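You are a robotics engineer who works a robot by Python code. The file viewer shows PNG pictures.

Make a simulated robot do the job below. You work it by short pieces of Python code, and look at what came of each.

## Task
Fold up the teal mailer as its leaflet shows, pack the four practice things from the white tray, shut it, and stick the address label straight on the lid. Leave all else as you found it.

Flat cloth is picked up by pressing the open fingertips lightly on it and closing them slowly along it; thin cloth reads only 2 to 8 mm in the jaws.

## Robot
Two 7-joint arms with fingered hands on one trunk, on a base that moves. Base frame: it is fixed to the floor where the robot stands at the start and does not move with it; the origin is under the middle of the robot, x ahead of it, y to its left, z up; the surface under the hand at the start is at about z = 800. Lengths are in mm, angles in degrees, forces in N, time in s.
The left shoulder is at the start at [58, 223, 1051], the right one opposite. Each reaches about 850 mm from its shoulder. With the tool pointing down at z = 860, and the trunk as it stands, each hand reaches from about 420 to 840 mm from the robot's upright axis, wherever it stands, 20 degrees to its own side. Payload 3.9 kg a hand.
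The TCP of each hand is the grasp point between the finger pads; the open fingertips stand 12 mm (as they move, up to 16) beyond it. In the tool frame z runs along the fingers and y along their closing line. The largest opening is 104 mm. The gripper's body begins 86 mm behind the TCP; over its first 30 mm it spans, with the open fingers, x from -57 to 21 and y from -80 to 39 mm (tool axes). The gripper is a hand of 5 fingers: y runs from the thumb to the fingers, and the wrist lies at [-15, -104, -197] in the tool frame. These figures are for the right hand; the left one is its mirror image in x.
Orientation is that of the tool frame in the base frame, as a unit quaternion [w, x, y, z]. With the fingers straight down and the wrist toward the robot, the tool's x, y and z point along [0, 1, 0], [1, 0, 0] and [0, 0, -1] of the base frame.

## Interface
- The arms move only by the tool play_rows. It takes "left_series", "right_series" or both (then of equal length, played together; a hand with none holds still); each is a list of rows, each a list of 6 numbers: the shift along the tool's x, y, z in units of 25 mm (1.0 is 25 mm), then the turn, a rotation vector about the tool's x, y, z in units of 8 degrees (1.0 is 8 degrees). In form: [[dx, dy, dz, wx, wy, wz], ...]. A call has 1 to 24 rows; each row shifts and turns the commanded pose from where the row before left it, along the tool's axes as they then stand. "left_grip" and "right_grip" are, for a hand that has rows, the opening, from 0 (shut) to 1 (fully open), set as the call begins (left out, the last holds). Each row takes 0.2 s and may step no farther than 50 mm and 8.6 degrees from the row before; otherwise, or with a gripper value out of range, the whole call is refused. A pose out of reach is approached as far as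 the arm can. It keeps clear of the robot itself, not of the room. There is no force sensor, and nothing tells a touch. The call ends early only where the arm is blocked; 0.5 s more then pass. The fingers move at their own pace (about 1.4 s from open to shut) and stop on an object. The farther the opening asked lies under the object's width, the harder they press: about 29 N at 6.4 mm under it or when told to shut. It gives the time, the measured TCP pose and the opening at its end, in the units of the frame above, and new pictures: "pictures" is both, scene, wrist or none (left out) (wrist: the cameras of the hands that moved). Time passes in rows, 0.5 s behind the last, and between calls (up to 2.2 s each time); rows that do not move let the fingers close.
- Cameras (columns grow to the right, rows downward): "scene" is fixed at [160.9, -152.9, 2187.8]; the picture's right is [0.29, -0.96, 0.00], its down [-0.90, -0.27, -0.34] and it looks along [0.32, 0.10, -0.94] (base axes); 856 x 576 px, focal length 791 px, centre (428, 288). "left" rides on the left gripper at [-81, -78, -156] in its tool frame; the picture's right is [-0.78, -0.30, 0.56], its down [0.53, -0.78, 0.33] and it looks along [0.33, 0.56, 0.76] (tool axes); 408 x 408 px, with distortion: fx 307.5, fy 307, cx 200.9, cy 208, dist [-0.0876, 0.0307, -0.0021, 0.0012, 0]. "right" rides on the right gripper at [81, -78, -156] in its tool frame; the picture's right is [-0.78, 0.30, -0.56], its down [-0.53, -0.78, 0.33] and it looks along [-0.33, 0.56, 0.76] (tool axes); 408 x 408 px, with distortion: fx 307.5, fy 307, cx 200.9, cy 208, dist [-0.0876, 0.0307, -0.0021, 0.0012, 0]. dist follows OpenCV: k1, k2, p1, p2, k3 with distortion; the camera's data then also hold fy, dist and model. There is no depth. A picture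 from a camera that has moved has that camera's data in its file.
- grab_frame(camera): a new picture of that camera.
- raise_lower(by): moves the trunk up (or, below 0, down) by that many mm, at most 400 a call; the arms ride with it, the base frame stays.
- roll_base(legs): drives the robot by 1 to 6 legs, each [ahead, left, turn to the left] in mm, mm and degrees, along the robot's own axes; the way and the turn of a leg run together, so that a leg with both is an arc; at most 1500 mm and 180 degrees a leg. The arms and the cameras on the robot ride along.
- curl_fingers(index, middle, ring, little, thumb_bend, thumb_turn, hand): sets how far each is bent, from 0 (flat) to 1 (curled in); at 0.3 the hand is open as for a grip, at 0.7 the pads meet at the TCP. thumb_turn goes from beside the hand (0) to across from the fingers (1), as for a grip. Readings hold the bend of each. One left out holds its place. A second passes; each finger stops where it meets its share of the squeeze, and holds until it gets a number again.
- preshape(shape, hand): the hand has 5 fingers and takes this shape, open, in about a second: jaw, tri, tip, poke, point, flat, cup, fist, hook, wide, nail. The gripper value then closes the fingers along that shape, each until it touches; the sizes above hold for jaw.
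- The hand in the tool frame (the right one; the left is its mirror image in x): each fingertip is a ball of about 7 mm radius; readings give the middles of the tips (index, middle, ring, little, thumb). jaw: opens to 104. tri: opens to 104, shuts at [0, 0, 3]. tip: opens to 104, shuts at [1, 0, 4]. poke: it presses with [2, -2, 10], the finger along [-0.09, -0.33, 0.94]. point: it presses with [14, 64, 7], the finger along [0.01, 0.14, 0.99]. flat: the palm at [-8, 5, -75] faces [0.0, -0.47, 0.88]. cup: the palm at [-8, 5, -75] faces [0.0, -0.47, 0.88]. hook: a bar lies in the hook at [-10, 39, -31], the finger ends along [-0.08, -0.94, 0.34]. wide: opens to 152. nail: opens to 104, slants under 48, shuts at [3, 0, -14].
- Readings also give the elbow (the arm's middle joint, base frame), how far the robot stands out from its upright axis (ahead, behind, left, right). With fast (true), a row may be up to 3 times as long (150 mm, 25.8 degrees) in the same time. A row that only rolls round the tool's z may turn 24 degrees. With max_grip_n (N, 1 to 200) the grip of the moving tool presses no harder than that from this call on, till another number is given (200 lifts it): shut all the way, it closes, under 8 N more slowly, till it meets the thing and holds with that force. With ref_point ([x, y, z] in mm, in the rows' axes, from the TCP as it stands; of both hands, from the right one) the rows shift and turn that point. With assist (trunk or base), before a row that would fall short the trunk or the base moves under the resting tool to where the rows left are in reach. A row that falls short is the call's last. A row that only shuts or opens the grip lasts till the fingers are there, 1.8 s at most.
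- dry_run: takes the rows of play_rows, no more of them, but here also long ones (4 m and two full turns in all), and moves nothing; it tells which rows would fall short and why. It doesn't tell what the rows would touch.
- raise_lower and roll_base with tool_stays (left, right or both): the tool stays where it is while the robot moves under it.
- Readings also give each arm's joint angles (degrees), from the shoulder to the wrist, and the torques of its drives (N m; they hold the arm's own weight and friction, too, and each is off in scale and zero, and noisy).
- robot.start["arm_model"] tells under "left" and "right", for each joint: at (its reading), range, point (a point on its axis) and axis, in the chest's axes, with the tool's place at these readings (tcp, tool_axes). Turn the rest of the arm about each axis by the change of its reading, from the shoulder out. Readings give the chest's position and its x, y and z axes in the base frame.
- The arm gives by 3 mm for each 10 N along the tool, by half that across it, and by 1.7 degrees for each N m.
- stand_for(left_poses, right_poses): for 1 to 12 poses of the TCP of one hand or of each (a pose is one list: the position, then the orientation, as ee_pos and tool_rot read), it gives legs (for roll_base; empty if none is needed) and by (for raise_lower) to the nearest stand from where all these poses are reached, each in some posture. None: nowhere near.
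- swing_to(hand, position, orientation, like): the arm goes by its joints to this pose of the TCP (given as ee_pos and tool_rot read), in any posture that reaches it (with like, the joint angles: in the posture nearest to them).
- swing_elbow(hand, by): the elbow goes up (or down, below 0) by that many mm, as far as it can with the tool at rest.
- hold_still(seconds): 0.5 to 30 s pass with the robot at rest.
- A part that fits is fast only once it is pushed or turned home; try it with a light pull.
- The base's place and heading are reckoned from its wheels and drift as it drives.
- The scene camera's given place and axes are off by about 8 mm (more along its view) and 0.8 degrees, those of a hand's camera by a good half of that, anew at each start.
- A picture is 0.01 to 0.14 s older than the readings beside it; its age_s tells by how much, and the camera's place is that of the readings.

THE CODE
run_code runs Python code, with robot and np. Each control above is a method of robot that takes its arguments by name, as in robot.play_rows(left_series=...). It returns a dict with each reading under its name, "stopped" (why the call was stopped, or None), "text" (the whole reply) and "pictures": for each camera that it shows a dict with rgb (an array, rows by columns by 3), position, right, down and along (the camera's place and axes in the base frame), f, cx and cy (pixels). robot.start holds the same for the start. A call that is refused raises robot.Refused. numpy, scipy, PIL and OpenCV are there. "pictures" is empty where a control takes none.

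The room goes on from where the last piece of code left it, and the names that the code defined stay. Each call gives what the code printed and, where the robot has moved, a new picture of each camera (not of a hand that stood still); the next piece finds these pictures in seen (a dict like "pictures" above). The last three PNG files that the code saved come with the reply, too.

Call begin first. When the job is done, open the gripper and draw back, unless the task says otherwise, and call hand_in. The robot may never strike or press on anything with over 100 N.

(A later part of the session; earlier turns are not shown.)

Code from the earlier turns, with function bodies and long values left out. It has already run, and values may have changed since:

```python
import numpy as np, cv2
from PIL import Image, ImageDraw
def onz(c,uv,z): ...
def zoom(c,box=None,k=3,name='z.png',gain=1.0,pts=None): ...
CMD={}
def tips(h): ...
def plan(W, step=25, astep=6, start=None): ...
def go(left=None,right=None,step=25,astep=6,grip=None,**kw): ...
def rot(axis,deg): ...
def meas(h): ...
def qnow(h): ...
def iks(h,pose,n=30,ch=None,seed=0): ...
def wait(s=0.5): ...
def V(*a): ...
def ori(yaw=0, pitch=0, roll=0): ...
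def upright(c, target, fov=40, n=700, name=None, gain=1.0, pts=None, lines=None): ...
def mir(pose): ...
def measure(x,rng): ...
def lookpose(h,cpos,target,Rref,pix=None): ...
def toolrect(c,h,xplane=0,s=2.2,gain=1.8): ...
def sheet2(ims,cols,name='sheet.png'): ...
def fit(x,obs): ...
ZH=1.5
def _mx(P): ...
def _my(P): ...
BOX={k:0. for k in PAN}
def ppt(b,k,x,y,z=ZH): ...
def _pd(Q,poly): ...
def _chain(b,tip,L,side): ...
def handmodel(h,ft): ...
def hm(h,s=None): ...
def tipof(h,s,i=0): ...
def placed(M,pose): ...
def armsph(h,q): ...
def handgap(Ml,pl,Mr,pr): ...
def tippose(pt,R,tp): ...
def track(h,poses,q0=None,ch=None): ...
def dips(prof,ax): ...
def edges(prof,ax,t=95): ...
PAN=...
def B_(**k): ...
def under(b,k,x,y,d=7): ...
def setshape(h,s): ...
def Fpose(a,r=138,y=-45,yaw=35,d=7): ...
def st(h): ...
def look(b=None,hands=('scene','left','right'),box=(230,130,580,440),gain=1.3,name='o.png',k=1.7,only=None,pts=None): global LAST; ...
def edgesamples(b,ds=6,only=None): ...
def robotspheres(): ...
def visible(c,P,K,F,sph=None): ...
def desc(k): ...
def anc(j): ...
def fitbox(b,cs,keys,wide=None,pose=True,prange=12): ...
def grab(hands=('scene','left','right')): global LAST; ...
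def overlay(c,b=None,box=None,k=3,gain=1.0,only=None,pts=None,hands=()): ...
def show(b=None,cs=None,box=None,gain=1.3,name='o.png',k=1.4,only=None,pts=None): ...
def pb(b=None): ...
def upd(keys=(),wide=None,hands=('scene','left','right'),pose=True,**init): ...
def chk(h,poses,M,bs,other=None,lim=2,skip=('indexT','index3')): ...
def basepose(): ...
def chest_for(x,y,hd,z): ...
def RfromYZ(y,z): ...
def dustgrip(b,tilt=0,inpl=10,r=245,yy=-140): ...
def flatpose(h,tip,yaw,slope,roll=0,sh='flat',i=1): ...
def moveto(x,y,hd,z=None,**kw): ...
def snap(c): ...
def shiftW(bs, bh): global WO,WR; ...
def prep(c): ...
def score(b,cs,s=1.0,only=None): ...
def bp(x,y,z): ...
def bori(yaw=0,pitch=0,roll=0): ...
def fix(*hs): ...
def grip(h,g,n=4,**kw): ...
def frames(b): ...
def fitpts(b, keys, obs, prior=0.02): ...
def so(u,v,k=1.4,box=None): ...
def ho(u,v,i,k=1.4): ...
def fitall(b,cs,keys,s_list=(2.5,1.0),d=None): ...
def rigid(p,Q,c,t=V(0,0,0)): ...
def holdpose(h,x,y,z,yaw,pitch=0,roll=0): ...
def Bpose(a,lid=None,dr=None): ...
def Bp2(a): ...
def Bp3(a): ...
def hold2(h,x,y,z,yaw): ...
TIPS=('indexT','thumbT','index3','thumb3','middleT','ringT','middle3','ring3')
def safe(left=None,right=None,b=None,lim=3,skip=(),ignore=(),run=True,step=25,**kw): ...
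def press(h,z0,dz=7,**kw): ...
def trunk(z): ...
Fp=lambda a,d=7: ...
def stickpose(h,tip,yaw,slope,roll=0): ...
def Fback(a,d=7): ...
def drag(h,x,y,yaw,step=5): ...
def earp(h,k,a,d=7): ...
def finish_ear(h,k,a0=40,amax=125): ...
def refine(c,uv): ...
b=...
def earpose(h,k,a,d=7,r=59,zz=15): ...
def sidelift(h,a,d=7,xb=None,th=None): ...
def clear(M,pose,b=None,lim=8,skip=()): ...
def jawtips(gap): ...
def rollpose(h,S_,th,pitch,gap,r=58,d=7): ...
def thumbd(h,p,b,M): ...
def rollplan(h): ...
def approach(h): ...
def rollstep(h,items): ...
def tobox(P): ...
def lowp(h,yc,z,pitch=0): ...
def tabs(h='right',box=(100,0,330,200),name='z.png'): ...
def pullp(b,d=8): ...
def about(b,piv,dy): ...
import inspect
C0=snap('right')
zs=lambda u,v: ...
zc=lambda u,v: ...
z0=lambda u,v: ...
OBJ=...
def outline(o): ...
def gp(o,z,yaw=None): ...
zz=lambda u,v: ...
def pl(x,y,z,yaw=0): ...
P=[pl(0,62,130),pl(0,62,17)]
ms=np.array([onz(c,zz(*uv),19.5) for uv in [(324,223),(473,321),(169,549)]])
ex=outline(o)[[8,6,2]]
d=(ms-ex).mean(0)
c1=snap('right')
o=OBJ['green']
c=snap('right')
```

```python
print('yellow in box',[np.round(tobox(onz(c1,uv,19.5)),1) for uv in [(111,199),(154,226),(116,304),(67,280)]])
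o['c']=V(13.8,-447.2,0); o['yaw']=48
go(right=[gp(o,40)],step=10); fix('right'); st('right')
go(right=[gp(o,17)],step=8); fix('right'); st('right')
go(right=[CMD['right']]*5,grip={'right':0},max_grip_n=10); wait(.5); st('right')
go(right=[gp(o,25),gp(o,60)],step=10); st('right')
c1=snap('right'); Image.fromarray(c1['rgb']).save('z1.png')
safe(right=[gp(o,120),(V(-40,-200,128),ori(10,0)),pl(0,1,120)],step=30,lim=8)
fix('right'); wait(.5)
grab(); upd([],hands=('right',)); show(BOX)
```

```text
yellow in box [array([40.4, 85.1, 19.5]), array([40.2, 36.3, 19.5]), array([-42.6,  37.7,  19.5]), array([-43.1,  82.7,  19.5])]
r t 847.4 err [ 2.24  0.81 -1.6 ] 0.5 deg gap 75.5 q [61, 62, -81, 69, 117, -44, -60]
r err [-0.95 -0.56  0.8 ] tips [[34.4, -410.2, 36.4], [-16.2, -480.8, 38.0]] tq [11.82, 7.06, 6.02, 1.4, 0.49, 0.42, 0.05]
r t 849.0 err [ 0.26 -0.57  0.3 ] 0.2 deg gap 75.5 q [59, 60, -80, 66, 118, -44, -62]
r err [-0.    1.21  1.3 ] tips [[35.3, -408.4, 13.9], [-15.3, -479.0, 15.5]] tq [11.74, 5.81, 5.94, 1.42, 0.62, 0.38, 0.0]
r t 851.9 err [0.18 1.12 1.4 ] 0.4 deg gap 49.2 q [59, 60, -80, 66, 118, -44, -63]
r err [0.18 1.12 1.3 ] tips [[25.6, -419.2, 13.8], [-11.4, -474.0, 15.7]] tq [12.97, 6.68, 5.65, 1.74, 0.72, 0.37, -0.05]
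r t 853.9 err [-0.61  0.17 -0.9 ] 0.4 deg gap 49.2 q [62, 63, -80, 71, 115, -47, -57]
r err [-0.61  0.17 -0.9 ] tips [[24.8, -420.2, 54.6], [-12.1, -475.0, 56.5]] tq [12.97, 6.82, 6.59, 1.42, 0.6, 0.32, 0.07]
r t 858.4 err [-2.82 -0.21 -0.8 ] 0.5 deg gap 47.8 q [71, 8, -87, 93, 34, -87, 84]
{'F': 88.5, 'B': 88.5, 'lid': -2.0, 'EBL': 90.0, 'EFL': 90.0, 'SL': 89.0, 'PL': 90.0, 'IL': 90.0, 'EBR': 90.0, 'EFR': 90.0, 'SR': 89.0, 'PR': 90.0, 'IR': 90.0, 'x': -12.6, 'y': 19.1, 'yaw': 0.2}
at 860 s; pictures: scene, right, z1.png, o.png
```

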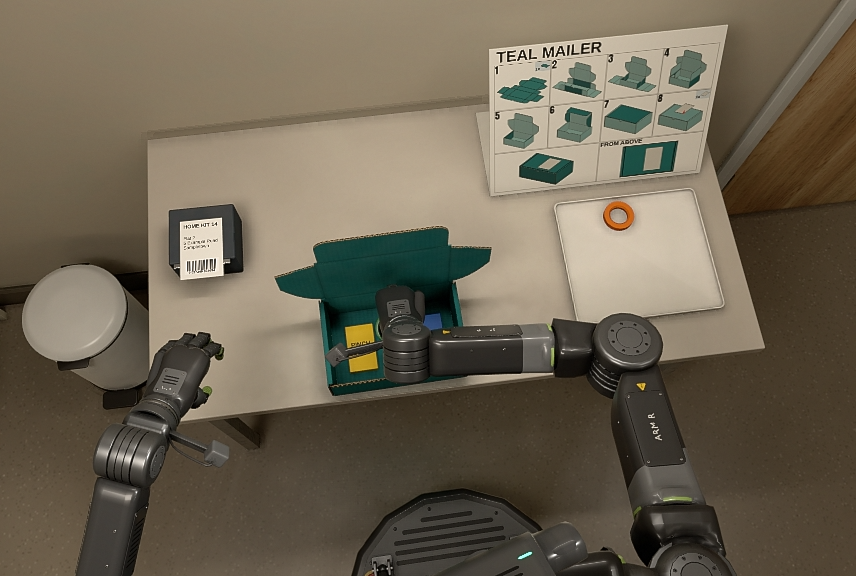

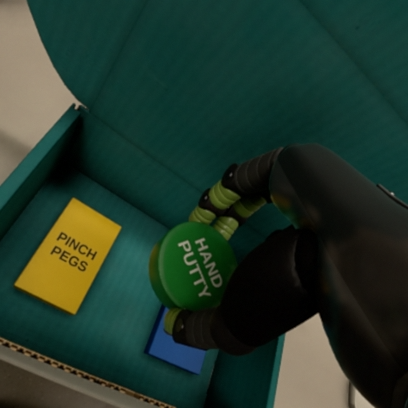

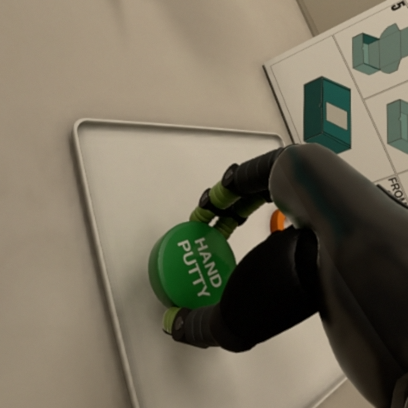

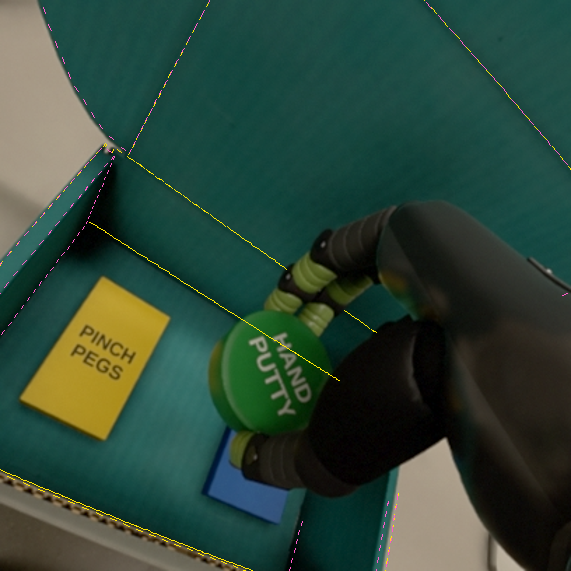

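```python
BOX.update(x=-14.5,y=19.5,yaw=0.1)
print(clear(hm('right'),pl(8,0,17),BOX,lim=12))
go(right=[pl(8,0,115)]); fix('right')
safe(right=[pl(8,0,60),pl(8,0,28)],step=15,lim=1); fix('right'); st('right')
go(right=[pl(8,0,18)],step=5); st('right')
grip('right',65/104,n=5); wait(.6); st('right')
go(right=[pl(7,0,48)],step=10); go(right=[pl(4,0,110),pl(-20,-20,125)],step=25)
c1=snap('right'); Image.fromarray(c1['rgb']).save('z2.png')
safe(right=[(V(-30,-200,125),ori(10,0)),(V(60,-420,120),ori(0,0))],step=35)
setshape('right','tip'); grip('right',26/104); wait(1.)
p,R=meas('right'); T=np.array(tips('right')); print(np.round((T-p)@R,1).tolist())
o=OBJ['ring']; o['c']=V(175.5,-440.5,0)
P=[(V(152.8,-440.5,z),ori(0,0)) for z in (60,17)]
print(track('right',plan({'right':P},60,15)['right'])); print(clear(hm('right'),P[1],BOX,lim=20))
```

```text
{'base:index3': 7.6, 'base:indexT': 2.5, 'base:middle3': 7.0, 'base:middleT': 3.0, 'base:thumb3': 10.5, 'base:thumbT': 3.5, 'B:middle1': 8.4, 'B:middle2': 8.4, 'table:index3': 10.6, 'table:indexT': 5.5, 'table:middle3': 10.0, 'table:middleT': 6.0, 'table:thumbT': 6.5}
r t 861.0 err [-1.76  1.45  1.8 ] 0.3 deg gap 48.5 q [71, 7, -87, 91, 34, -86, 84]
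r t 863.4 err [ 1.78 -0.66 -0.6 ] 0.3 deg gap 48.1 q [63, 6, -92, 82, 26, -76, 86]
r err [-0.32  1.22  0.1 ] tips [[20.1, 28.5, 23.9], [-44.8, 19.7, 25.4]] tq [14.64, -3.43, 5.61, 2.87, -1.2, -0.01, 0.02]
r t 864.8 err [-1.8  -0.52  0.2 ] 0.2 deg gap 48.2 q [63, 6, -93, 81, 26, -75, 86]
r err [-1.8  -0.52  0.2 ] tips [[18.6, 26.7, 14.0], [-46.4, 19.0, 15.3]] tq [14.34, -3.31, 5.57, 2.62, -1.15, 0.2, 0.03]
r t 866.9 err [-2.03 -0.3   0.6 ] 0.2 deg gap 65.4 q [63, 6, -93, 81, 26, -75, 86]
r err [-2.03 -0.3   0.6 ] tips [[31.0, 27.9, 15.0], [-49.5, 18.7, 14.8]] tq [14.13, -2.06, 5.43, 2.18, -1.07, 0.12, -0.06]
r t 868.7 err [-0.47  0.66 -1.  ] 0.2 deg gap 65.5 q [65, 6, -91, 85, 28, -79, 85]
r t 870.1 err [ 2.04 -1.59  0.7 ] 0.2 deg gap 65.5 q [70, 12, -86, 100, 34, -90, 86]
r t 873.9 err [-1.9   0.88  0.2 ] 0.3 deg gap 65.5 q [73, 62, -85, 90, 60, -48, 38]
r t 878.5 err [-1.86  0.97  0.  ] 0.3 deg gap 24.3 q [73, 62, -85, 90, 60, -48, 38]
[[-0.0, 20.0, 3.9], [-8.3, -3.2, -48.0], [-25.0, -6.3, -54.8], [-35.8, -8.5, -61.9], [0.9, -21.3, 3.1]]
[([72, 54, -86, 73, 65, -42, 29], 0.2), ([70, 43, -85, 52, 75, -38, 14], 0.0), ([66, 39, -84, 45, 77, -33, 10], 0.1)]
{'table:index2': 18.0, 'table:index3': 10.8, 'table:indexT': 6.1, 'table:thumb3': 12.4, 'table:thumbT': 5.9, 'tray:index2': 7.0, 'tray:index3': -0.2, 'tray:indexT': -4.9, 'tray:thumb2': 11.3, 'tray:thumb3': 1.4, 'tray:thumbT': -5.1}
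at 879 s; pictures: scene, right, z2.png
```

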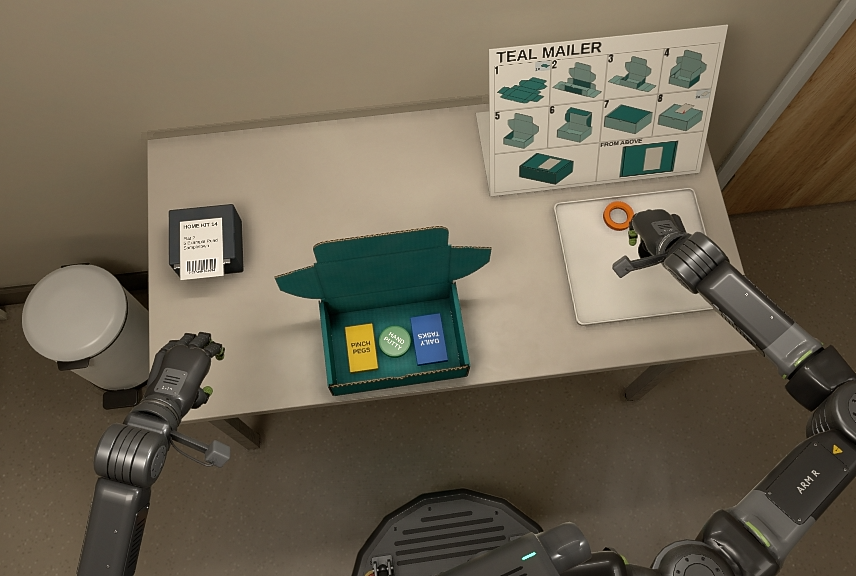

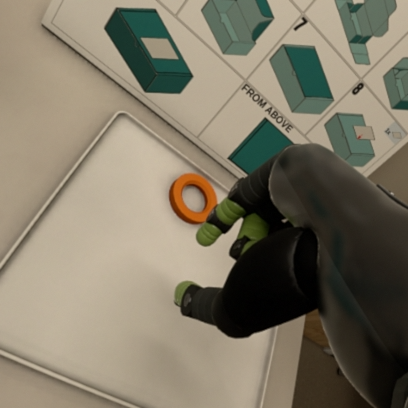

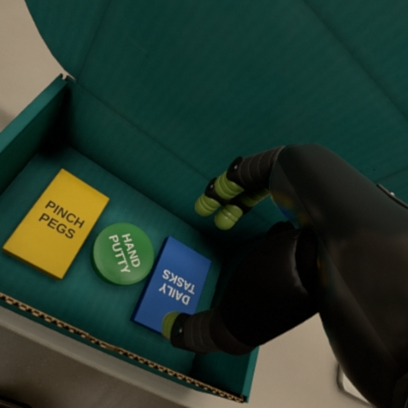

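```python
gc=tobox(onz(c1,(124,252),22)); print('green in box',gc)
print(clear(hm('right'),pl(gc[0]-22.7,gc[1],35),BOX,lim=15))
go(right=[(V(140,-440.5,90),ori(0,0)),(V(140,-440.5,50),ori(0,0))],step=30); fix('right'); st('right')
c=snap('right'); zoom(c,(100,150,300,350),4,'z1.png',pts=outline(o))
```

```text
green in box [ 1.42  0.88 22.  ]
{'F:thumb1': 5.3, 'F:thumb2': 7.3}
r t 880.9 err [-0.43 -0.92 -1.9 ] 0.3 deg gap 24.4 q [69, 45, -86, 56, 72, -37, 18]
r err [0.42 1.11 0.4 ] tips [[160.4, -439.4, 46.4], [119.1, -438.5, 47.4]] tq [15.72, 3.75, 5.04, 1.29, -0.19, 0.65, -0.04]
at 882 s; pictures: scene, right, z1.png
```

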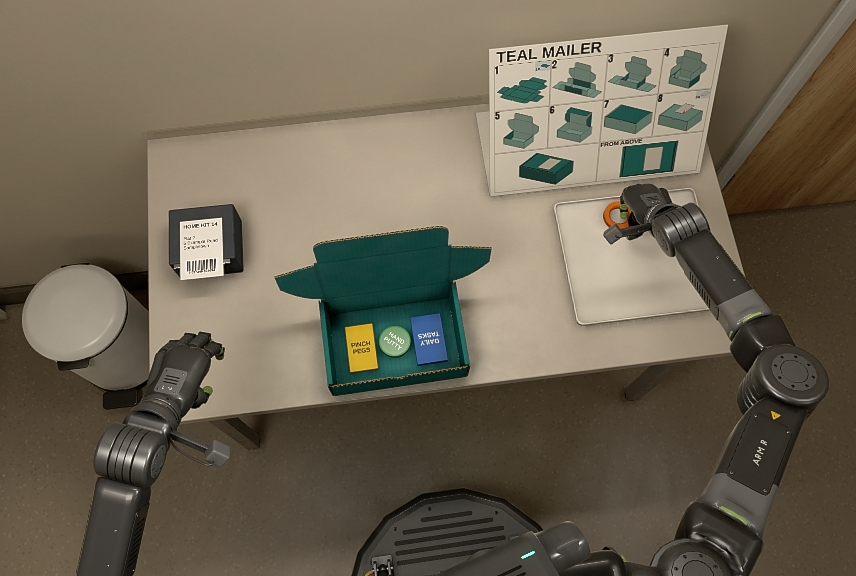

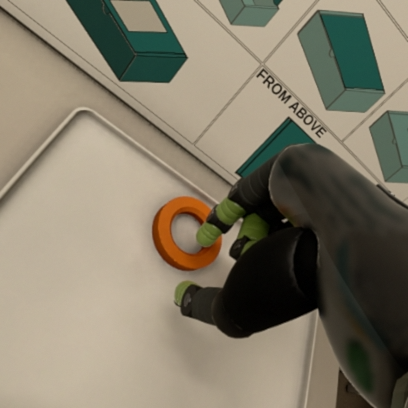

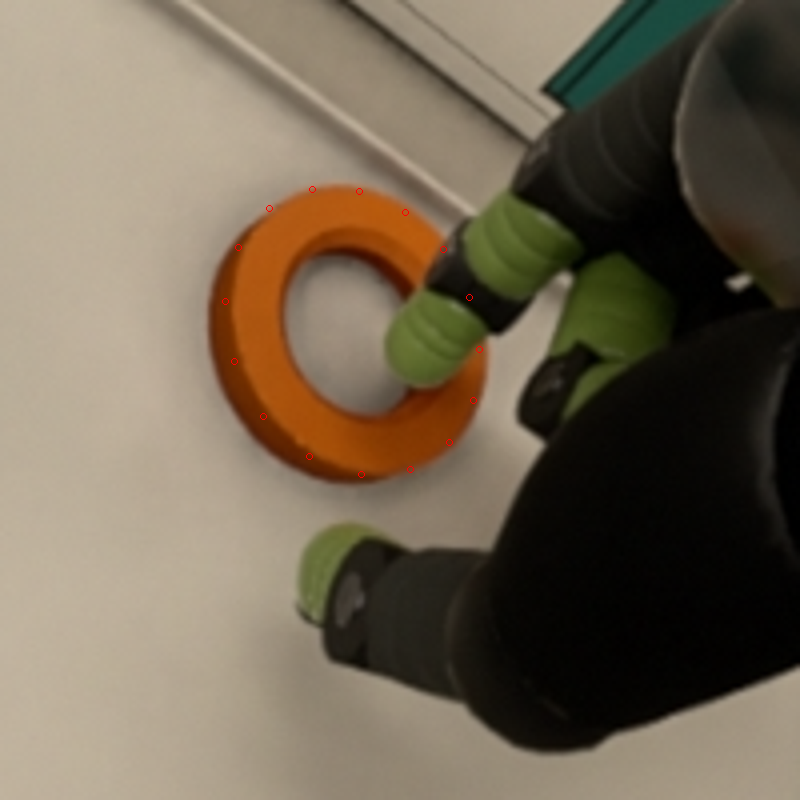

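```python
rp=lambda z:(V(154,-441.5,z),ori(0,0))
go(right=[rp(35)],step=10); fix('right'); st('right')
go(right=[rp(15.5)],step=8); fix('right'); st('right')
go(right=[CMD['right']]*5,grip={'right':0},max_grip_n=8); wait(.5); st('right')
go(right=[rp(23),rp(55)],step=8); st('right')
c1=snap('right'); Image.fromarray(c1['rgb']).save('z1.png')
```

```text
r t 882.8 err [0.53 1.09 0.3 ] 0.4 deg gap 24.4 q [68, 41, -84, 48, 76, -36, 12]
r err [-0.46 -0.32  0.  ] tips [[173.6, -441.9, 31.2], [132.2, -440.9, 31.8]] tq [15.3, 4.35, 5.38, 1.29, -0.1, 0.68, -0.02]
r t 884.7 err [ 0.88 -0.29  1.4 ] 0.3 deg gap 24.4 q [66, 39, -83, 45, 76, -33, 10]
r err [-0.8   0.84  0.  ] tips [[173.2, -440.7, 11.7], [132.5, -441.6, 12.9]] tq [14.75, 3.81, 4.85, 1.84, -0.17, 0.52, 0.03]
r t 887.0 err [-0.98  0.7   0.  ] 0.4 deg gap 6.7 q [66, 39, -83, 45, 77, -33, 9]
r err [-0.94  1.01  0.  ] tips [[163.4, -439.3, 11.9], [141.8, -440.9, 12.9]] tq [14.5, 4.39, 4.03, 1.11, -0.09, 0.29, -0.06]
r t 889.0 err [-1.4  -0.43  0.9 ] 0.3 deg gap 5.7 q [69, 43, -83, 52, 74, -38, 14]
r err [-1.4  -0.43  0.9 ] tips [[162.9, -440.7, 52.3], [141.3, -441.9, 52.8]] tq [16.66, 2.61, 5.75, 0.86, -0.05, 0.67, -0.11]
at 889 s; pictures: scene, right, z1.png
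```

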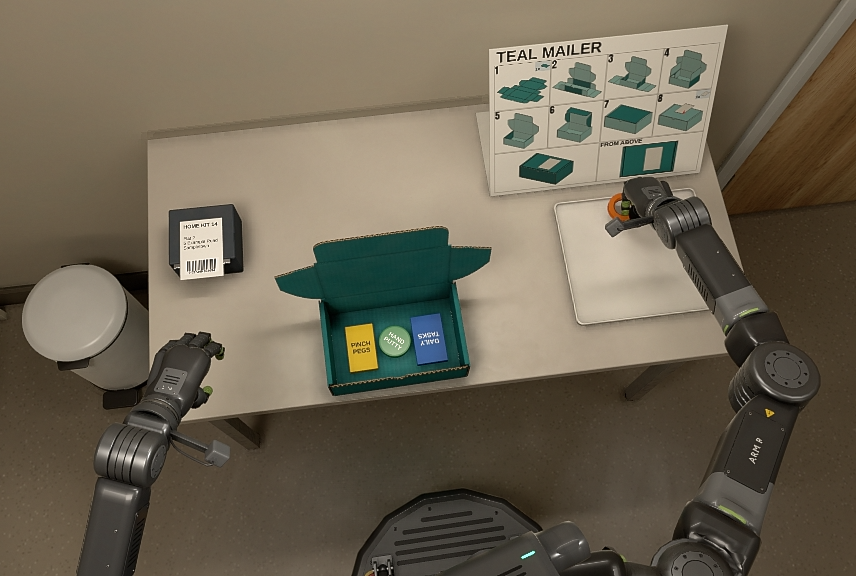

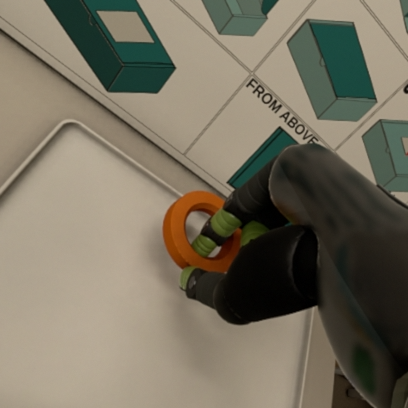

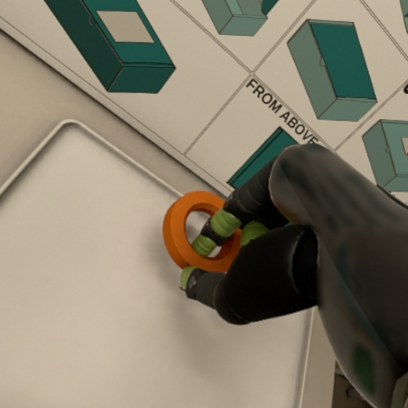

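```python
safe(right=[rp(110),(V(-40,-220,128),ori(0,0)),pl(gc[0]-25,gc[1]-30,122),pl(gc[0]-20,gc[1],115)],step=22,lim=6)
fix('right'); st('right')
safe(right=[pl(gc[0]-19,gc[1],50)],step=15,lim=1); fix('right'); st('right')
c=snap('right'); zoom(c,(100,150,300,350),4,'z1.png')
```

```text
r t 895.8 err [-3.32 -0.92  1.1 ] 0.3 deg gap 5.7 q [70, 8, -89, 97, 33, -89, 88]
r err [-0.32 -1.34  0.8 ] tips [[-23.1, 20.3, 112.2], [-44.7, 18.9, 112.7]] tq [15.14, -1.49, 6.3, 2.58, -1.16, 0.19, 0.06]
r t 897.8 err [-1.04 -1.7   1.6 ] 0.5 deg gap 5.7 q [65, 8, -93, 91, 27, -82, 89]
r err [-0.13  1.64 -1.2 ] tips [[-21.9, 23.1, 45.2], [-43.5, 22.0, 45.7]] tq [14.25, -1.81, 5.85, 2.85, -1.07, 0.0, -0.04]
at 899 s; pictures: scene, right, z1.png
```

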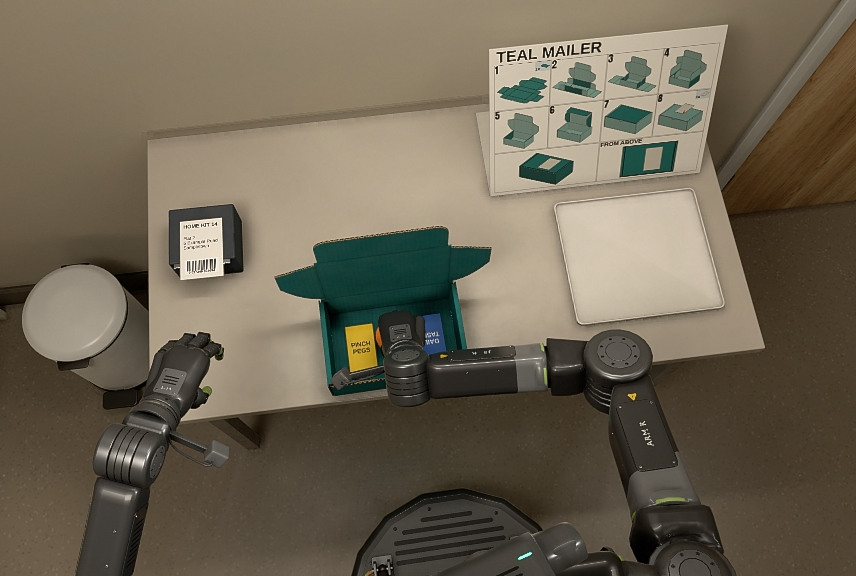

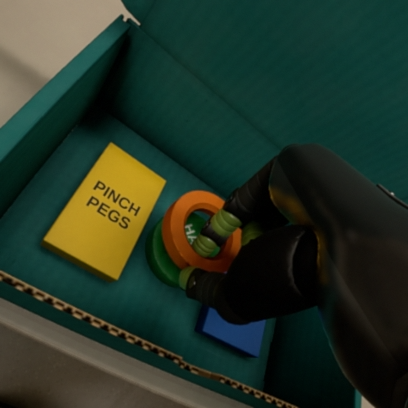

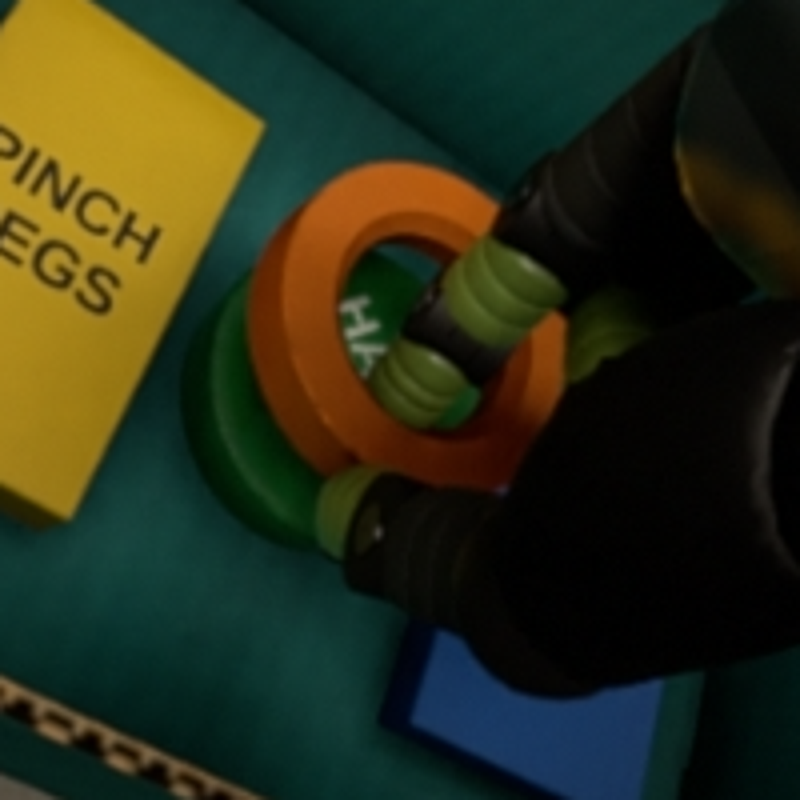

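```python
go(right=[pl(gc[0]-19,gc[1]-1,35.5)],step=5); st('right')
grip('right',22/104,n=5); wait(.8); st('right')
c=snap('right'); zoom(c,(100,150,300,350),4,'z1.png')
go(right=[pl(gc[0]-19,gc[1]-1,60)],step=8); go(right=[pl(gc[0]-19,gc[1]-1,115),pl(-40,-80,135)],step=25)
```

```text
r t 899.7 err [ 2.08  1.7  -2.  ] 0.3 deg gap 5.7 q [64, 6, -95, 88, 27, -80, 90]
r err [ 2.08  1.7  -2.  ] tips [[-19.7, 22.3, 29.9], [-41.3, 21.0, 30.4]] tq [13.78, -1.68, 5.02, 2.62, -1.17, 0.08, -0.1]
r t 901.8 err [ 2.22  1.53 -1.8 ] 0.4 deg gap 20.2 q [64, 6, -95, 88, 27, -80, 90]
r err [ 2.22  1.53 -1.8 ] tips [[-11.4, 20.8, 28.8], [-48.3, 19.3, 30.8]] tq [14.09, -3.05, 5.62, 2.91, -1.09, 0.05, -0.01]
r t 903.9 err [-0.02  1.47 -1.6 ] 0.5 deg gap 20.2 q [66, 7, -93, 91, 28, -83, 89]
r t 905.9 err [-0.1   0.95 -1.3 ] 0.3 deg gap 20.2 q [72, 22, -88, 112, 35, -91, 88]
at 906 s; pictures: scene, right, z1.png
```

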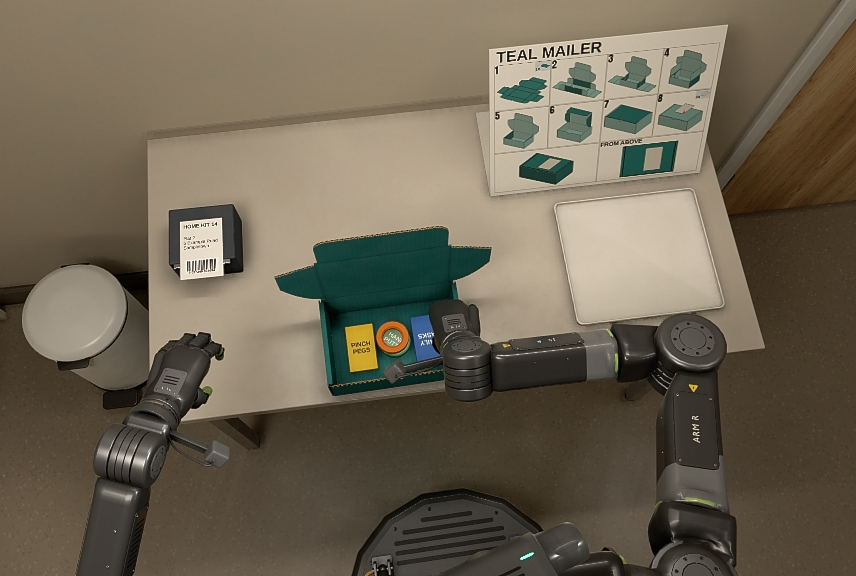

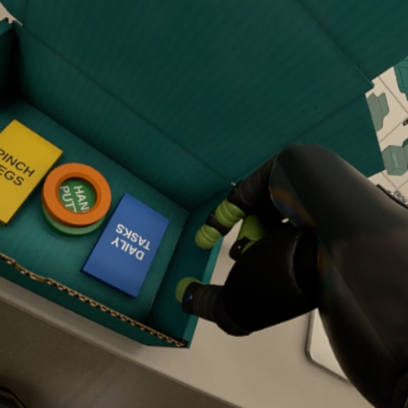

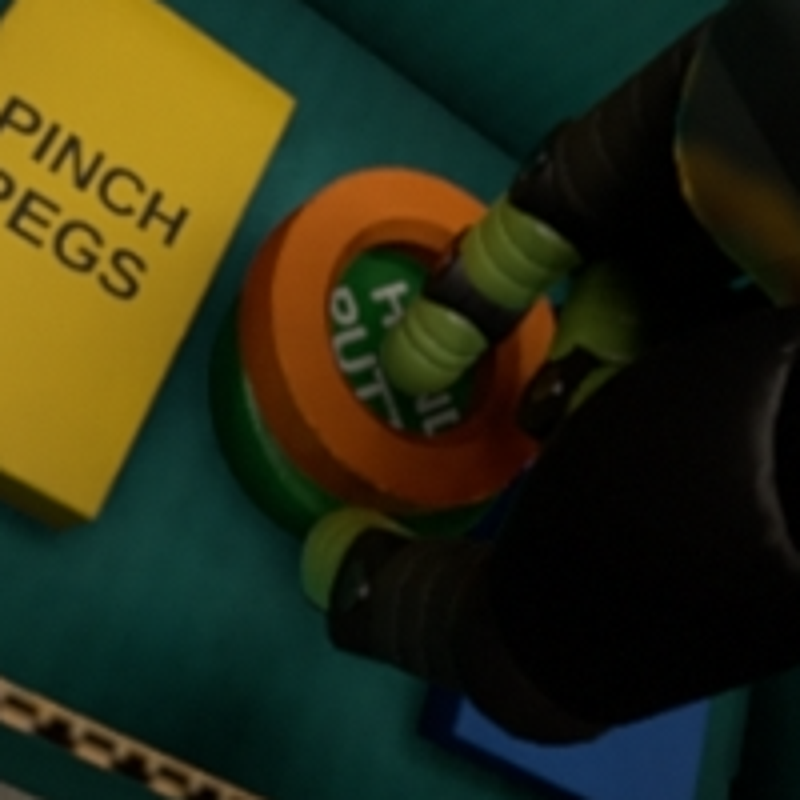

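```python
for k in ('B','lid','tuck','DL','DR','F','SL','PL','IL'):
    print(k,PAN[k][0],PAN[k][1],PAN[k][2],np.round(PAN[k][3],1).tolist())
print('ZH',ZH); print(TIPS.keys())
b=B_(B=90,lid=90,tuck=90,DL=90,DR=90,F=90,SL=90,SR=90,x=0,y=0,yaw=0)
for k,pt in (('lid',(155,0)),('lid',(304,0)),('tuck',(375,0)),('DL',(280,178.5)),('F',(-155,0)),('PL',(0,202))):
    print(k,ppt(b,k,*pt,0),ppt(b,k,*pt,3))
u=upright(C0,V(330,-420,140),fov=60,n=1000,name='z1.png',gain=1.2)
```

```text
B base (77, 0) (0, -1) [[77.0, 117.7], [155.0, 117.7], [155.0, -117.7], [77.0, -117.7]]
lid B (155, 0) (0, -1) [[155.0, 109.7], [304.0, 109.7], [304.0, -109.7], [155.0, -109.7]]
tuck lid (304, 0) (0, -1) [[304, 105], [357, 105], [370, 100], [375, 87], [375, -87], [370, -100], [357, -105], [304, -105]]
DL lid (0, 109.7) (1, 0) [[157.0, 109.7], [160.0, 125.0], [175.0, 148.0], [197.0, 166.0], [220.0, 178.5], [274.0, 178.5], [299.0, 109.7]]
DR lid (0, -109.7) (-1, 0) [[157.0, -109.7], [160.0, -125.0], [175.0, -148.0], [197.0, -166.0], [220.0, -178.5], [274.0, -178.5], [299.0, -109.7]]
F base (-77, 0) (0, 1) [[-77.0, 117.7], [-155.0, 117.7], [-155.0, -117.7], [-77.0, -117.7]]
SL base (0, 120.7) (1, 0) [[78.5, 120.7], [78.5, 199.3], [-78.5, 199.3], [-78.5, 120.7]]
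PL SL (0, 199.3) (1, 0) [[74.5, 199.3], [74.5, 206.5], [-74.5, 206.5], [-74.5, 199.3]]
IL PL (0, 206.5) (1, 0) [[74.5, 206.5], [72.0, 282.5], [-72.0, 282.5], [-74.5, 206.5]]
ZH 1.5
Traceback (most recent call last):
  File "code120", line 3, in <module>
    print('ZH',ZH); print(TIPS.keys())
                          ^^^^^^^^^
AttributeError: 'tuple' object has no attribute 'keys'
at 906 s; pictures: none, as the robot has not moved
```

```python
print(TIPS)
b=B_(B=90,lid=90,tuck=90,DL=90,DR=90,F=90,SL=90,SR=90,x=0,y=0,yaw=0)
for k,pt in (('lid',(155,0)),('lid',(304,0)),('tuck',(375,0)),('DL',(280,178.5)),('F',(-155,0)),('PL',(0,202)),('IL',(0,280))):
    print(k,ppt(b,k,*pt,0),ppt(b,k,*pt,3))
go(right=[pl(-60,-160,170)],step=35)
P=lookpose('right',V(20,-380,330),V(320,-420,130),ori(0,30),pix=(150,120)); print(P)
safe(right=[P],step=35); wait(.5); c=snap('right')
u=upright(c,V(320,-430,125),fov=62,n=1100,name='z1.png',gain=1.2)
```

```text
('indexT', 'thumbT', 'index3', 'thumb3', 'middleT', 'ringT', 'middle3', 'ring3')
lid [77.  0. 81.] [77.  0. 78.]
lid [-72.   0.  81.] [-72.   0.  78.]
tuck [-73.5   0.    8.5] [-70.5   0.    8.5]
DL [-48.  111.2  10.7] [-48.  108.2  10.7]
F [-78.5   0.   79.5] [-75.5   0.   79.5]
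PL [  0.  118.   81.6] [  0.  118.   78.6]
IL [  0.  112.    6.6] [  0.  115.    6.6]
r t 907.7 err [ 1.73  2.69 -0.6 ] 0.5 deg gap 20.2 q [74, 37, -85, 125, 39, -91, 85]
(array([ 126.7 , -469.37,  197.42]), array([[ 0.07,  0.97,  0.22],
       [ 1.  , -0.06, -0.03],
       [-0.02,  0.22, -0.98]]))
r t 910.6 err [ 0.76  0.16 -1.22] 0.4 deg gap 20.2 q [76, 61, -80, 81, 57, -43, 35]
at 911 s; pictures: scene, right, z1.png
```

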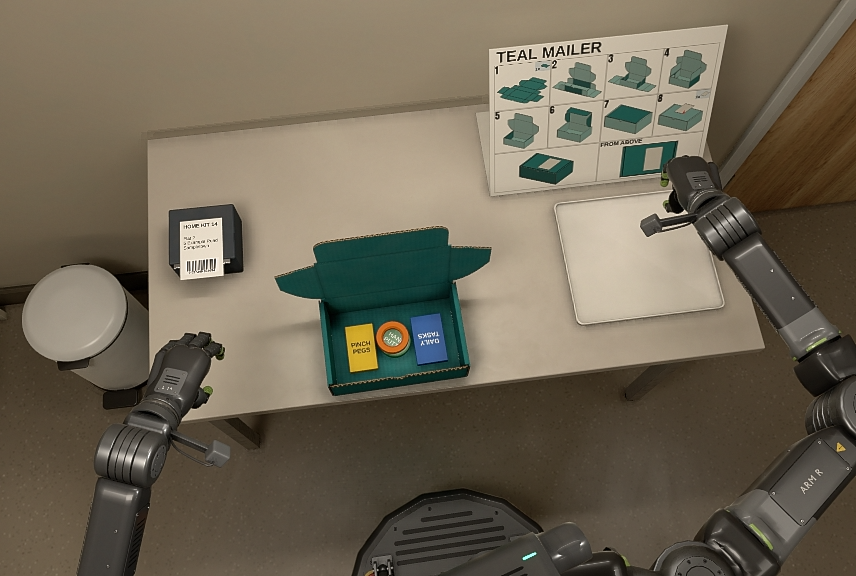

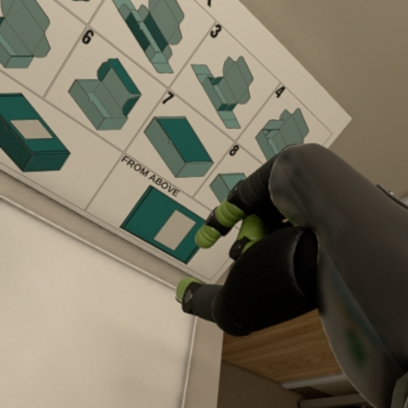

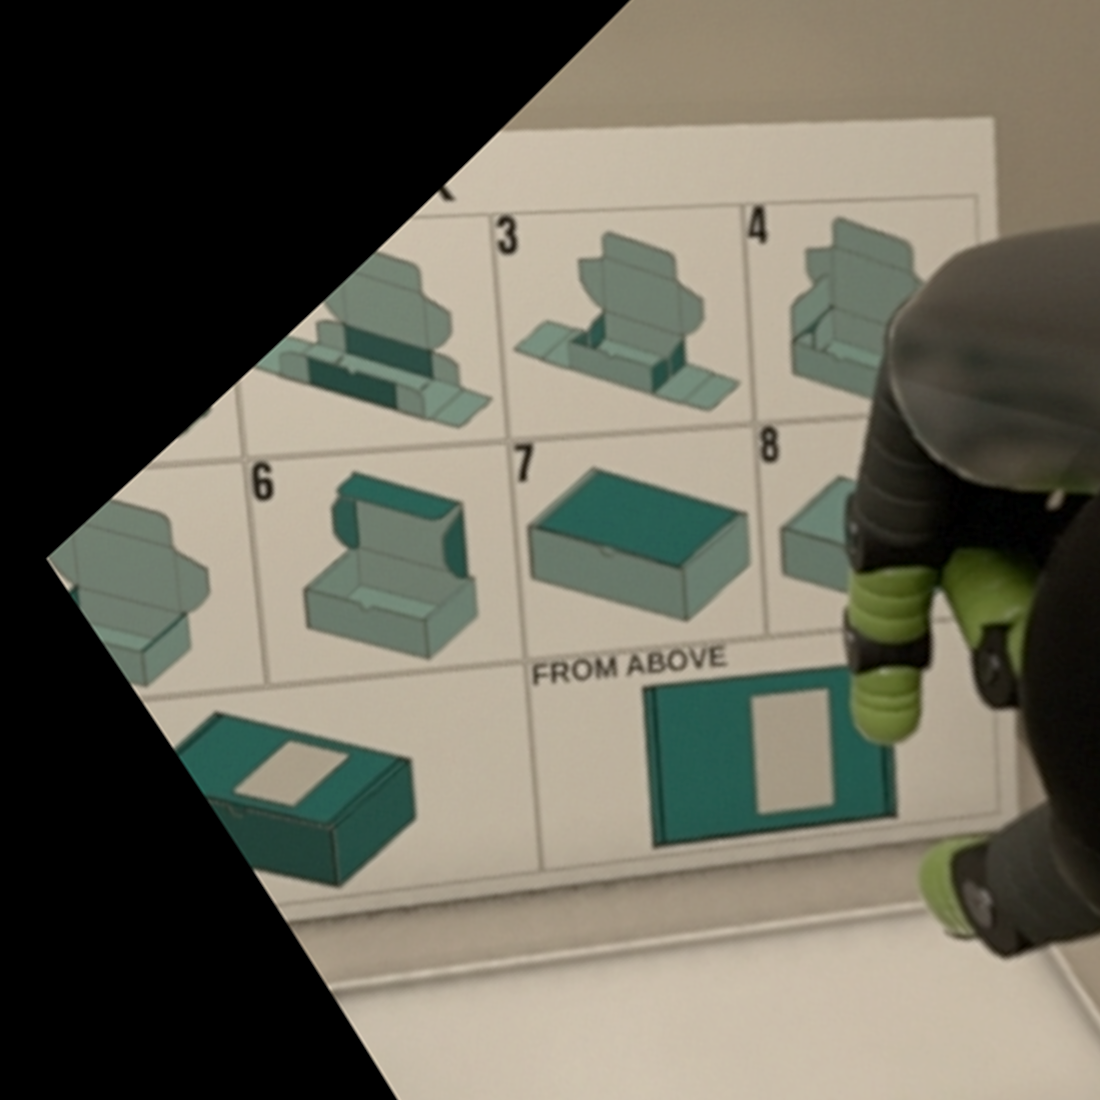

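```python
safe(right=[(V(-40,-400,200),ori(20,15))],step=35)
r=robot.hold_still(seconds=.5); print({k:v for k,v in r.items() if k not in ('pictures','text') and 'out' in k or 'stand' in k or 'reach' in k}); print([k for k in r.keys()])
print(robot.start['arm_model']['right']['range'])
def tiptips(h,g):
    T=np.array([[0,g/2+7.5,3.9],[-8.3,-3.2,-48],[-25,-6.3,-54.8],[-35.8,-8.5,-61.9],[.5,-g/2-8,3]])
    if h=='left': T=T*V(-1,1,1)
    return T
M=hm('right',tiptips('right',20)); M0=hm('right'); print(np.abs(M[0]-M0[0]).max())
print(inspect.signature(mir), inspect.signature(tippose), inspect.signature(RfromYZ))
```

```text
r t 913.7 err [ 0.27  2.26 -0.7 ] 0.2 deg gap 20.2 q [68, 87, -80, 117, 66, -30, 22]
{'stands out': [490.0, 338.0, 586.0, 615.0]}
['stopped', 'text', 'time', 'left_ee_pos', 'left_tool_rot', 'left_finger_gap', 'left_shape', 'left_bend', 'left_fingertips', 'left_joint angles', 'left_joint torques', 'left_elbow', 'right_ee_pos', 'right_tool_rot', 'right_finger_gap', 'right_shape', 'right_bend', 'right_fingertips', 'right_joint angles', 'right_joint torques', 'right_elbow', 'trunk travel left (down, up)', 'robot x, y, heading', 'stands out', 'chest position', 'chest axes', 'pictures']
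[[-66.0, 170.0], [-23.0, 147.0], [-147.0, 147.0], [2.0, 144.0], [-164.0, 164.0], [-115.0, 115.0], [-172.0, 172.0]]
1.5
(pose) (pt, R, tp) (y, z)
at 914 s; pictures: scene, right
```

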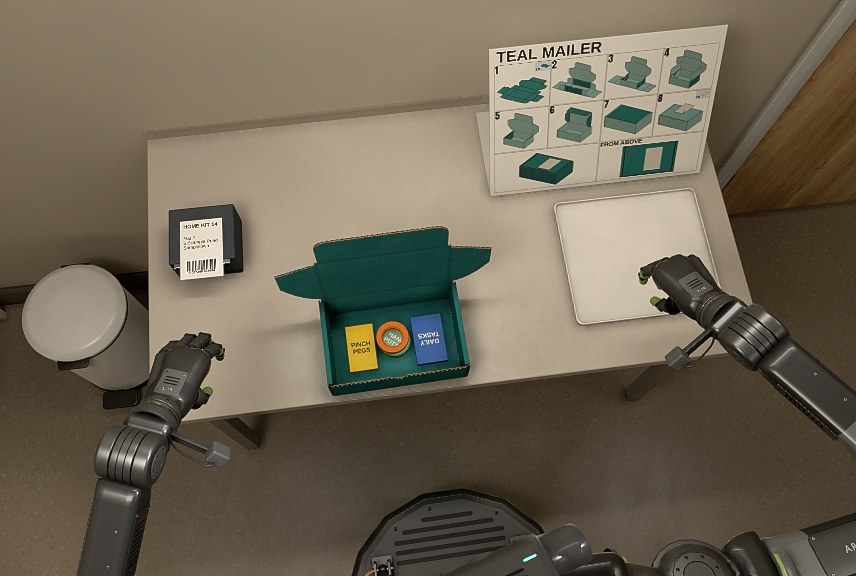

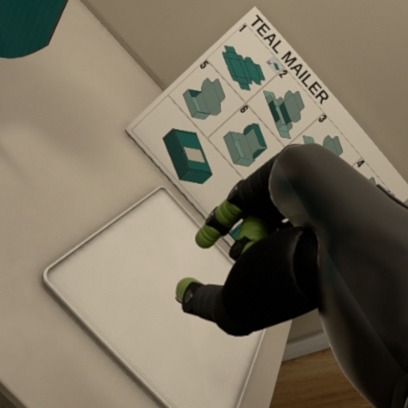

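```python
S=snap('scene')
for z in (-800,-600,-500): print(z,onz(S,(465,489),z))
from scipy.optimize import brentq
def forkpose(h,th,g=56,pitch=30,roll=12,s=106,r=48,b=None,toff=8,ioff=7,dz=0):
    b=dict(b or BOX); sg=-1 if h=='right' else 1; key='DR' if h=='right' else 'DL'; b[key]=th
    T=ppt(b,key,155+s,sg*(109.7+r),-toff)+V(0,0,dz); TT=tiptips(h,g)
    t,Rl=frames(b)['lid']
    def P(yaw):
        R=ori(b['yaw']-sg*yaw,pitch); R=rot(R[:,1],-sg*roll)@R
        return tippose(T,R,TT[4])
    def f(yaw):
        p,R=P(yaw); return ((p+R@TT[0]-t)@Rl)[2]-3-ioff
    y=brentq(f,10,150); p,R=P(y)
    return (p,R),b,y,((p+R@TT[0]-t)@Rl)
Mr=hm('right',tiptips('right',56)); Ml=hm('left',tiptips('left',56))
for roll in (12,-12):
  for th in (0,30,60,90,115):
    P,b,y,I=forkpose('right',th,roll=roll); W=P[0]+P[1]@V(-15,-104,-197)
    print(roll,th,round(y),np.round(I),np.round(W),clear(Mr,P,b,lim=5))
```

```text
-800 [-220.58 -117.47 -800.  ]
-600 [-237.83 -104.82 -600.  ]
-500 [-246.45  -98.5  -500.  ]
12 0 105 [295. -97.  10.] [ 176. -273.  317.] {'lid:index2': 1.2, 'lid:index3': -0.6, 'lid:indexT': -0.0, 'tuck:index1': -6.9, 'tuck:index2': -6.9, 'tuck:index3': -1.5, 'tuck:indexT': 4.0, 'tuck:middle1': 2.2, 'tuck:middle2': 2.2, 'DR:thumb2': 4.8, 'DR:thumb3': 1.8, 'DR:thumbT': -0.0}
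12 30 82 [296. -94.  10.] [  89. -298.  319.] {'lid:index2': 2.4, 'lid:index3': -0.6, 'lid:indexT': -0.0, 'tuck:index1': -3.0, 'tuck:index2': -3.0, 'tuck:index3': -1.4, 'tuck:indexT': 2.9, 'tuck:middle1': 1.0, 'tuck:middle2': 1.0, 'DR:thumb3': 2.5, 'DR:thumbT': 0.0}
12 60 61 [298. -87.  10.] [   9. -286.  320.] {'lid:index2': 3.6, 'lid:index3': -0.4, 'lid:indexT': 0.0, 'tuck:index1': 1.2, 'tuck:index2': -1.1, 'tuck:index3': -1.1, 'tuck:indexT': 2.1, 'tuck:middle1': -1.1, 'tuck:middle2': -1.1, 'DR:thumb3': 3.5, 'DR:thumbT': 0.0}
12 90 48 [298. -73.  10.] [ -37. -253.  321.] {'lid:index2': 4.3, 'lid:index3': -0.3, 'lid:indexT': -0.0, 'lid:ring1': 3.3, 'lid:ring2': 3.3, 'tuck:index1': 3.8, 'tuck:index2': -0.7, 'tuck:index3': -0.7, 'tuck:indexT': 1.7, 'tuck:middle1': 1.0, 'tuck:middle2': 1.0, 'tuck:ring1': 0.2, 'tuck:ring2': 0.2, 'DR:thumb3': 4.8, 'DR:thumbT': 0.0}
12 115 49 [298. -51.  10.] [ -35. -233.  321.] {'lid:index2': 4.3, 'lid:index3': -0.3, 'lid:indexT': -0.0, 'lid:ring1': 2.3, 'lid:ring2': 2.3, 'tuck:index1': 3.6, 'tuck:index2': -0.7, 'tuck:index3': -0.7, 'tuck:indexT': 1.7, 'tuck:middle1': 0.8, 'tuck:middle2': 0.8, 'tuck:ring1': -6.7, 'tuck:ring2': -6.7, 'tuck:palm': -2.7, 'tuck:little1': -5.1, 'tuck:little2': -5.1, 'DR:thumbT': 0.0}
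-12 0 105 [295. -97.  10.] [  98. -298.  323.] {'lid:index3': 1.7, 'lid:indexT': 0.0, 'tuck:index2': 4.2, 'tuck:index3': 2.0, 'tuck:indexT': 3.8, 'tuck:middle1': 2.5, 'tuck:middle2': 2.5, 'DR:thumb2': -2.6, 'DR:thumb3': -2.6, 'DR:thumbT': -0.0}
-12 30 82 [297. -94.  10.] [   7. -290.  324.] {'lid:index3': 1.7, 'lid:indexT': 0.0, 'tuck:index2': 4.4, 'tuck:index3': 1.8, 'tuck:indexT': 2.8, 'DR:thumb2': -0.7, 'DR:thumb3': -0.7, 'DR:thumbT': 0.0}
-12 60 61 [298. -88.  10.] [ -64. -249.  326.] {'lid:index3': 1.6, 'lid:indexT': -0.0, 'tuck:index2': 4.0, 'tuck:index3': 1.6, 'tuck:indexT': 2.0, 'DR:thumb2': 2.2, 'DR:thumb3': 0.8, 'DR:thumbT': 0.0}
-12 90 49 [299. -73.  10.] [-101. -201.  326.] {'lid:index3': 1.4, 'lid:indexT': -0.0, 'tuck:index2': 3.5, 'tuck:index3': 1.4, 'tuck:indexT': 1.6, 'DR:thumb3': 2.7, 'DR:thumbT': 0.0}
-12 115 49 [299. -51.  10.] [-100. -181.  326.] {'lid:index3': 1.4, 'lid:indexT': -0.0, 'tuck:index2': 3.5, 'tuck:index3': 1.4, 'tuck:indexT': 1.6, 'DR:thumb3': 5.0, 'DR:thumbT': 0.0}
at 914 s; pictures: none, as the robot has not moved
```

```python
moveto(-435,20,0,450)
setshape('left','tip')
go(left=[CMD['left']]*5,right=[CMD['right']]*5,grip={'left':62/104,'right':62/104}); wait(1)
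for h in ('left','right'):
    p,R=meas(h); print(h,np.round((np.array(tips(h))-p)@R,1).tolist(),p,qnow(h))
FK=dict(g=62,pitch=30,roll=-9,s=97,r=52)
for h in ('right','left'):
    M=hm(h)
    for th in (0,30,60,90,115):
        P,b,y,I=forkpose(h,th,**FK); print(h,th,round(y),np.round(I),clear(M,P,b,lim=3))
    P=forkpose(h,0,**FK)[0]
    for x in iks(h,P)[:30:4]: print(x)
```

```text
None (np.float64(-433.9879776650457), np.float64(23.24767458430486), np.float64(0.24117108761471684))
None [-463.22   20.34  450.2 ]
l t 921.6 err [ 1.16  0.34 -1.  ] 0.1 deg gap 62.6 q [-11, 58, 19, 124, 65, -59, 1]
r t 921.6 err [0.  0.  0.5] 0.2 deg gap 64.7 q [64, 86, -79, 116, 62, -27, 24]
left [[-0.3, 38.7, 4.0], [8.6, -4.2, -46.9], [25.6, -6.6, -56.6], [35.9, -7.6, -61.7], [0.2, -38.2, 2.5]] [-25.23 374.95 220.4 ] [-10.6  57.9  18.5 123.8  64.7 -59.1   1. ]
right [[-0.8, 37.5, 4.7], [-9.2, -4.7, -46.8], [-24.4, -7.4, -55.1], [-35.8, -8.8, -61.5], [0.1, -39.2, 3.8]] [  18.15 -324.98  199.9 ] [ 63.6  85.6 -78.7 116.1  61.8 -27.1  24.2]
right 0 104 [289. -96.  10.] {'lid:index2': 2.2, 'lid:index3': 0.3, 'lid:indexT': -1.1, 'tuck:index2': 2.3, 'tuck:index3': 2.3, 'DR:thumb2': -3.6, 'DR:thumb3': -2.2, 'DR:thumbT': 0.5}
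right 30 81 [291. -93.  10.] {'lid:index3': 0.7, 'lid:indexT': -0.9, 'DR:thumb2': -1.1, 'DR:thumb3': -0.4, 'DR:thumbT': 0.5}
right 60 60 [292. -86.  10.] {'lid:index3': 1.1, 'lid:indexT': -0.6, 'DR:thumb2': 2.2, 'DR:thumb3': 1.0, 'DR:thumbT': 0.4}
right 90 48 [293. -70.  10.] {'lid:index3': 1.3, 'lid:indexT': -0.4, 'DR:thumb3': 2.7, 'DR:thumbT': 0.2}
right 115 49 [293. -46.  10.] {'lid:index3': 1.2, 'lid:indexT': -0.4, 'DR:thumbT': -0.1}
(48.158447859549184, array([ 79.66,  41.01, -97.23,  65.4 , -19.54,  66.84,  73.05]))
(38.654972531442155, array([  85.41,   40.03, -108.35,   65.41,  -10.33,   65.59,   67.95]))
(12.921917267759625, array([  44.44,   16.64,   -8.4 ,   65.39,   88.7 , -102.08,  -83.28]))
(3.447875374162365, array([ 96.53, -13.73, 132.01,  65.41, 105.94, 111.55,  28.93]))
(2.0023751078972793, array([101.45,  -8.26, 145.  ,  65.4 ,  93.83, 103.79,  27.51]))
left 0 104 [289.  96.  10.] {'lid:index3': 1.6, 'lid:indexT': 0.3, 'DL:thumb2': -2.9, 'DL:thumb3': -1.8, 'DL:thumbT': 0.4}
left 30 81 [291.  93.  10.] {'lid:index3': 1.8, 'lid:indexT': 0.2, 'DL:thumb2': -0.3, 'DL:thumb3': 0.0, 'DL:thumbT': 0.4}
left 60 60 [292.  86.  10.] {'lid:index3': 1.7, 'lid:indexT': 0.1, 'DL:thumb2': 2.8, 'DL:thumb3': 1.2, 'DL:thumbT': 0.3}
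left 90 48 [293.  70.  10.] {'lid:index3': 1.5, 'lid:indexT': 0.0, 'tuck:index3': 2.7, 'DL:thumb3': 2.9, 'DL:thumbT': 0.1}
left 115 49 [293.  46.  10.] {'lid:index3': 1.5, 'lid:indexT': 0.0, 'tuck:index3': 2.8, 'DL:thumbT': -0.2}
(48.18978863958442, array([ 79.41,  40.97, -96.96,  65.39, -19.57,  66.81,  73.  ]))
(38.12582802164637, array([  85.56,   39.9 , -108.87,   65.41,   -9.68,   65.49,   67.51]))
(12.911847805083852, array([  44.32,   16.42,   -8.16,   65.36,   88.57, -102.09,  -83.37]))
(2.724941106456839, array([  99.46,   32.24, -139.66,   65.44, -161.28,  -66.68, -128.47]))
(2.0030761005757256, array([101.32,  -8.29, 145.  ,  65.34,  94.02, 103.86,  27.56]))
at 923 s; pictures: scene, right, left
```

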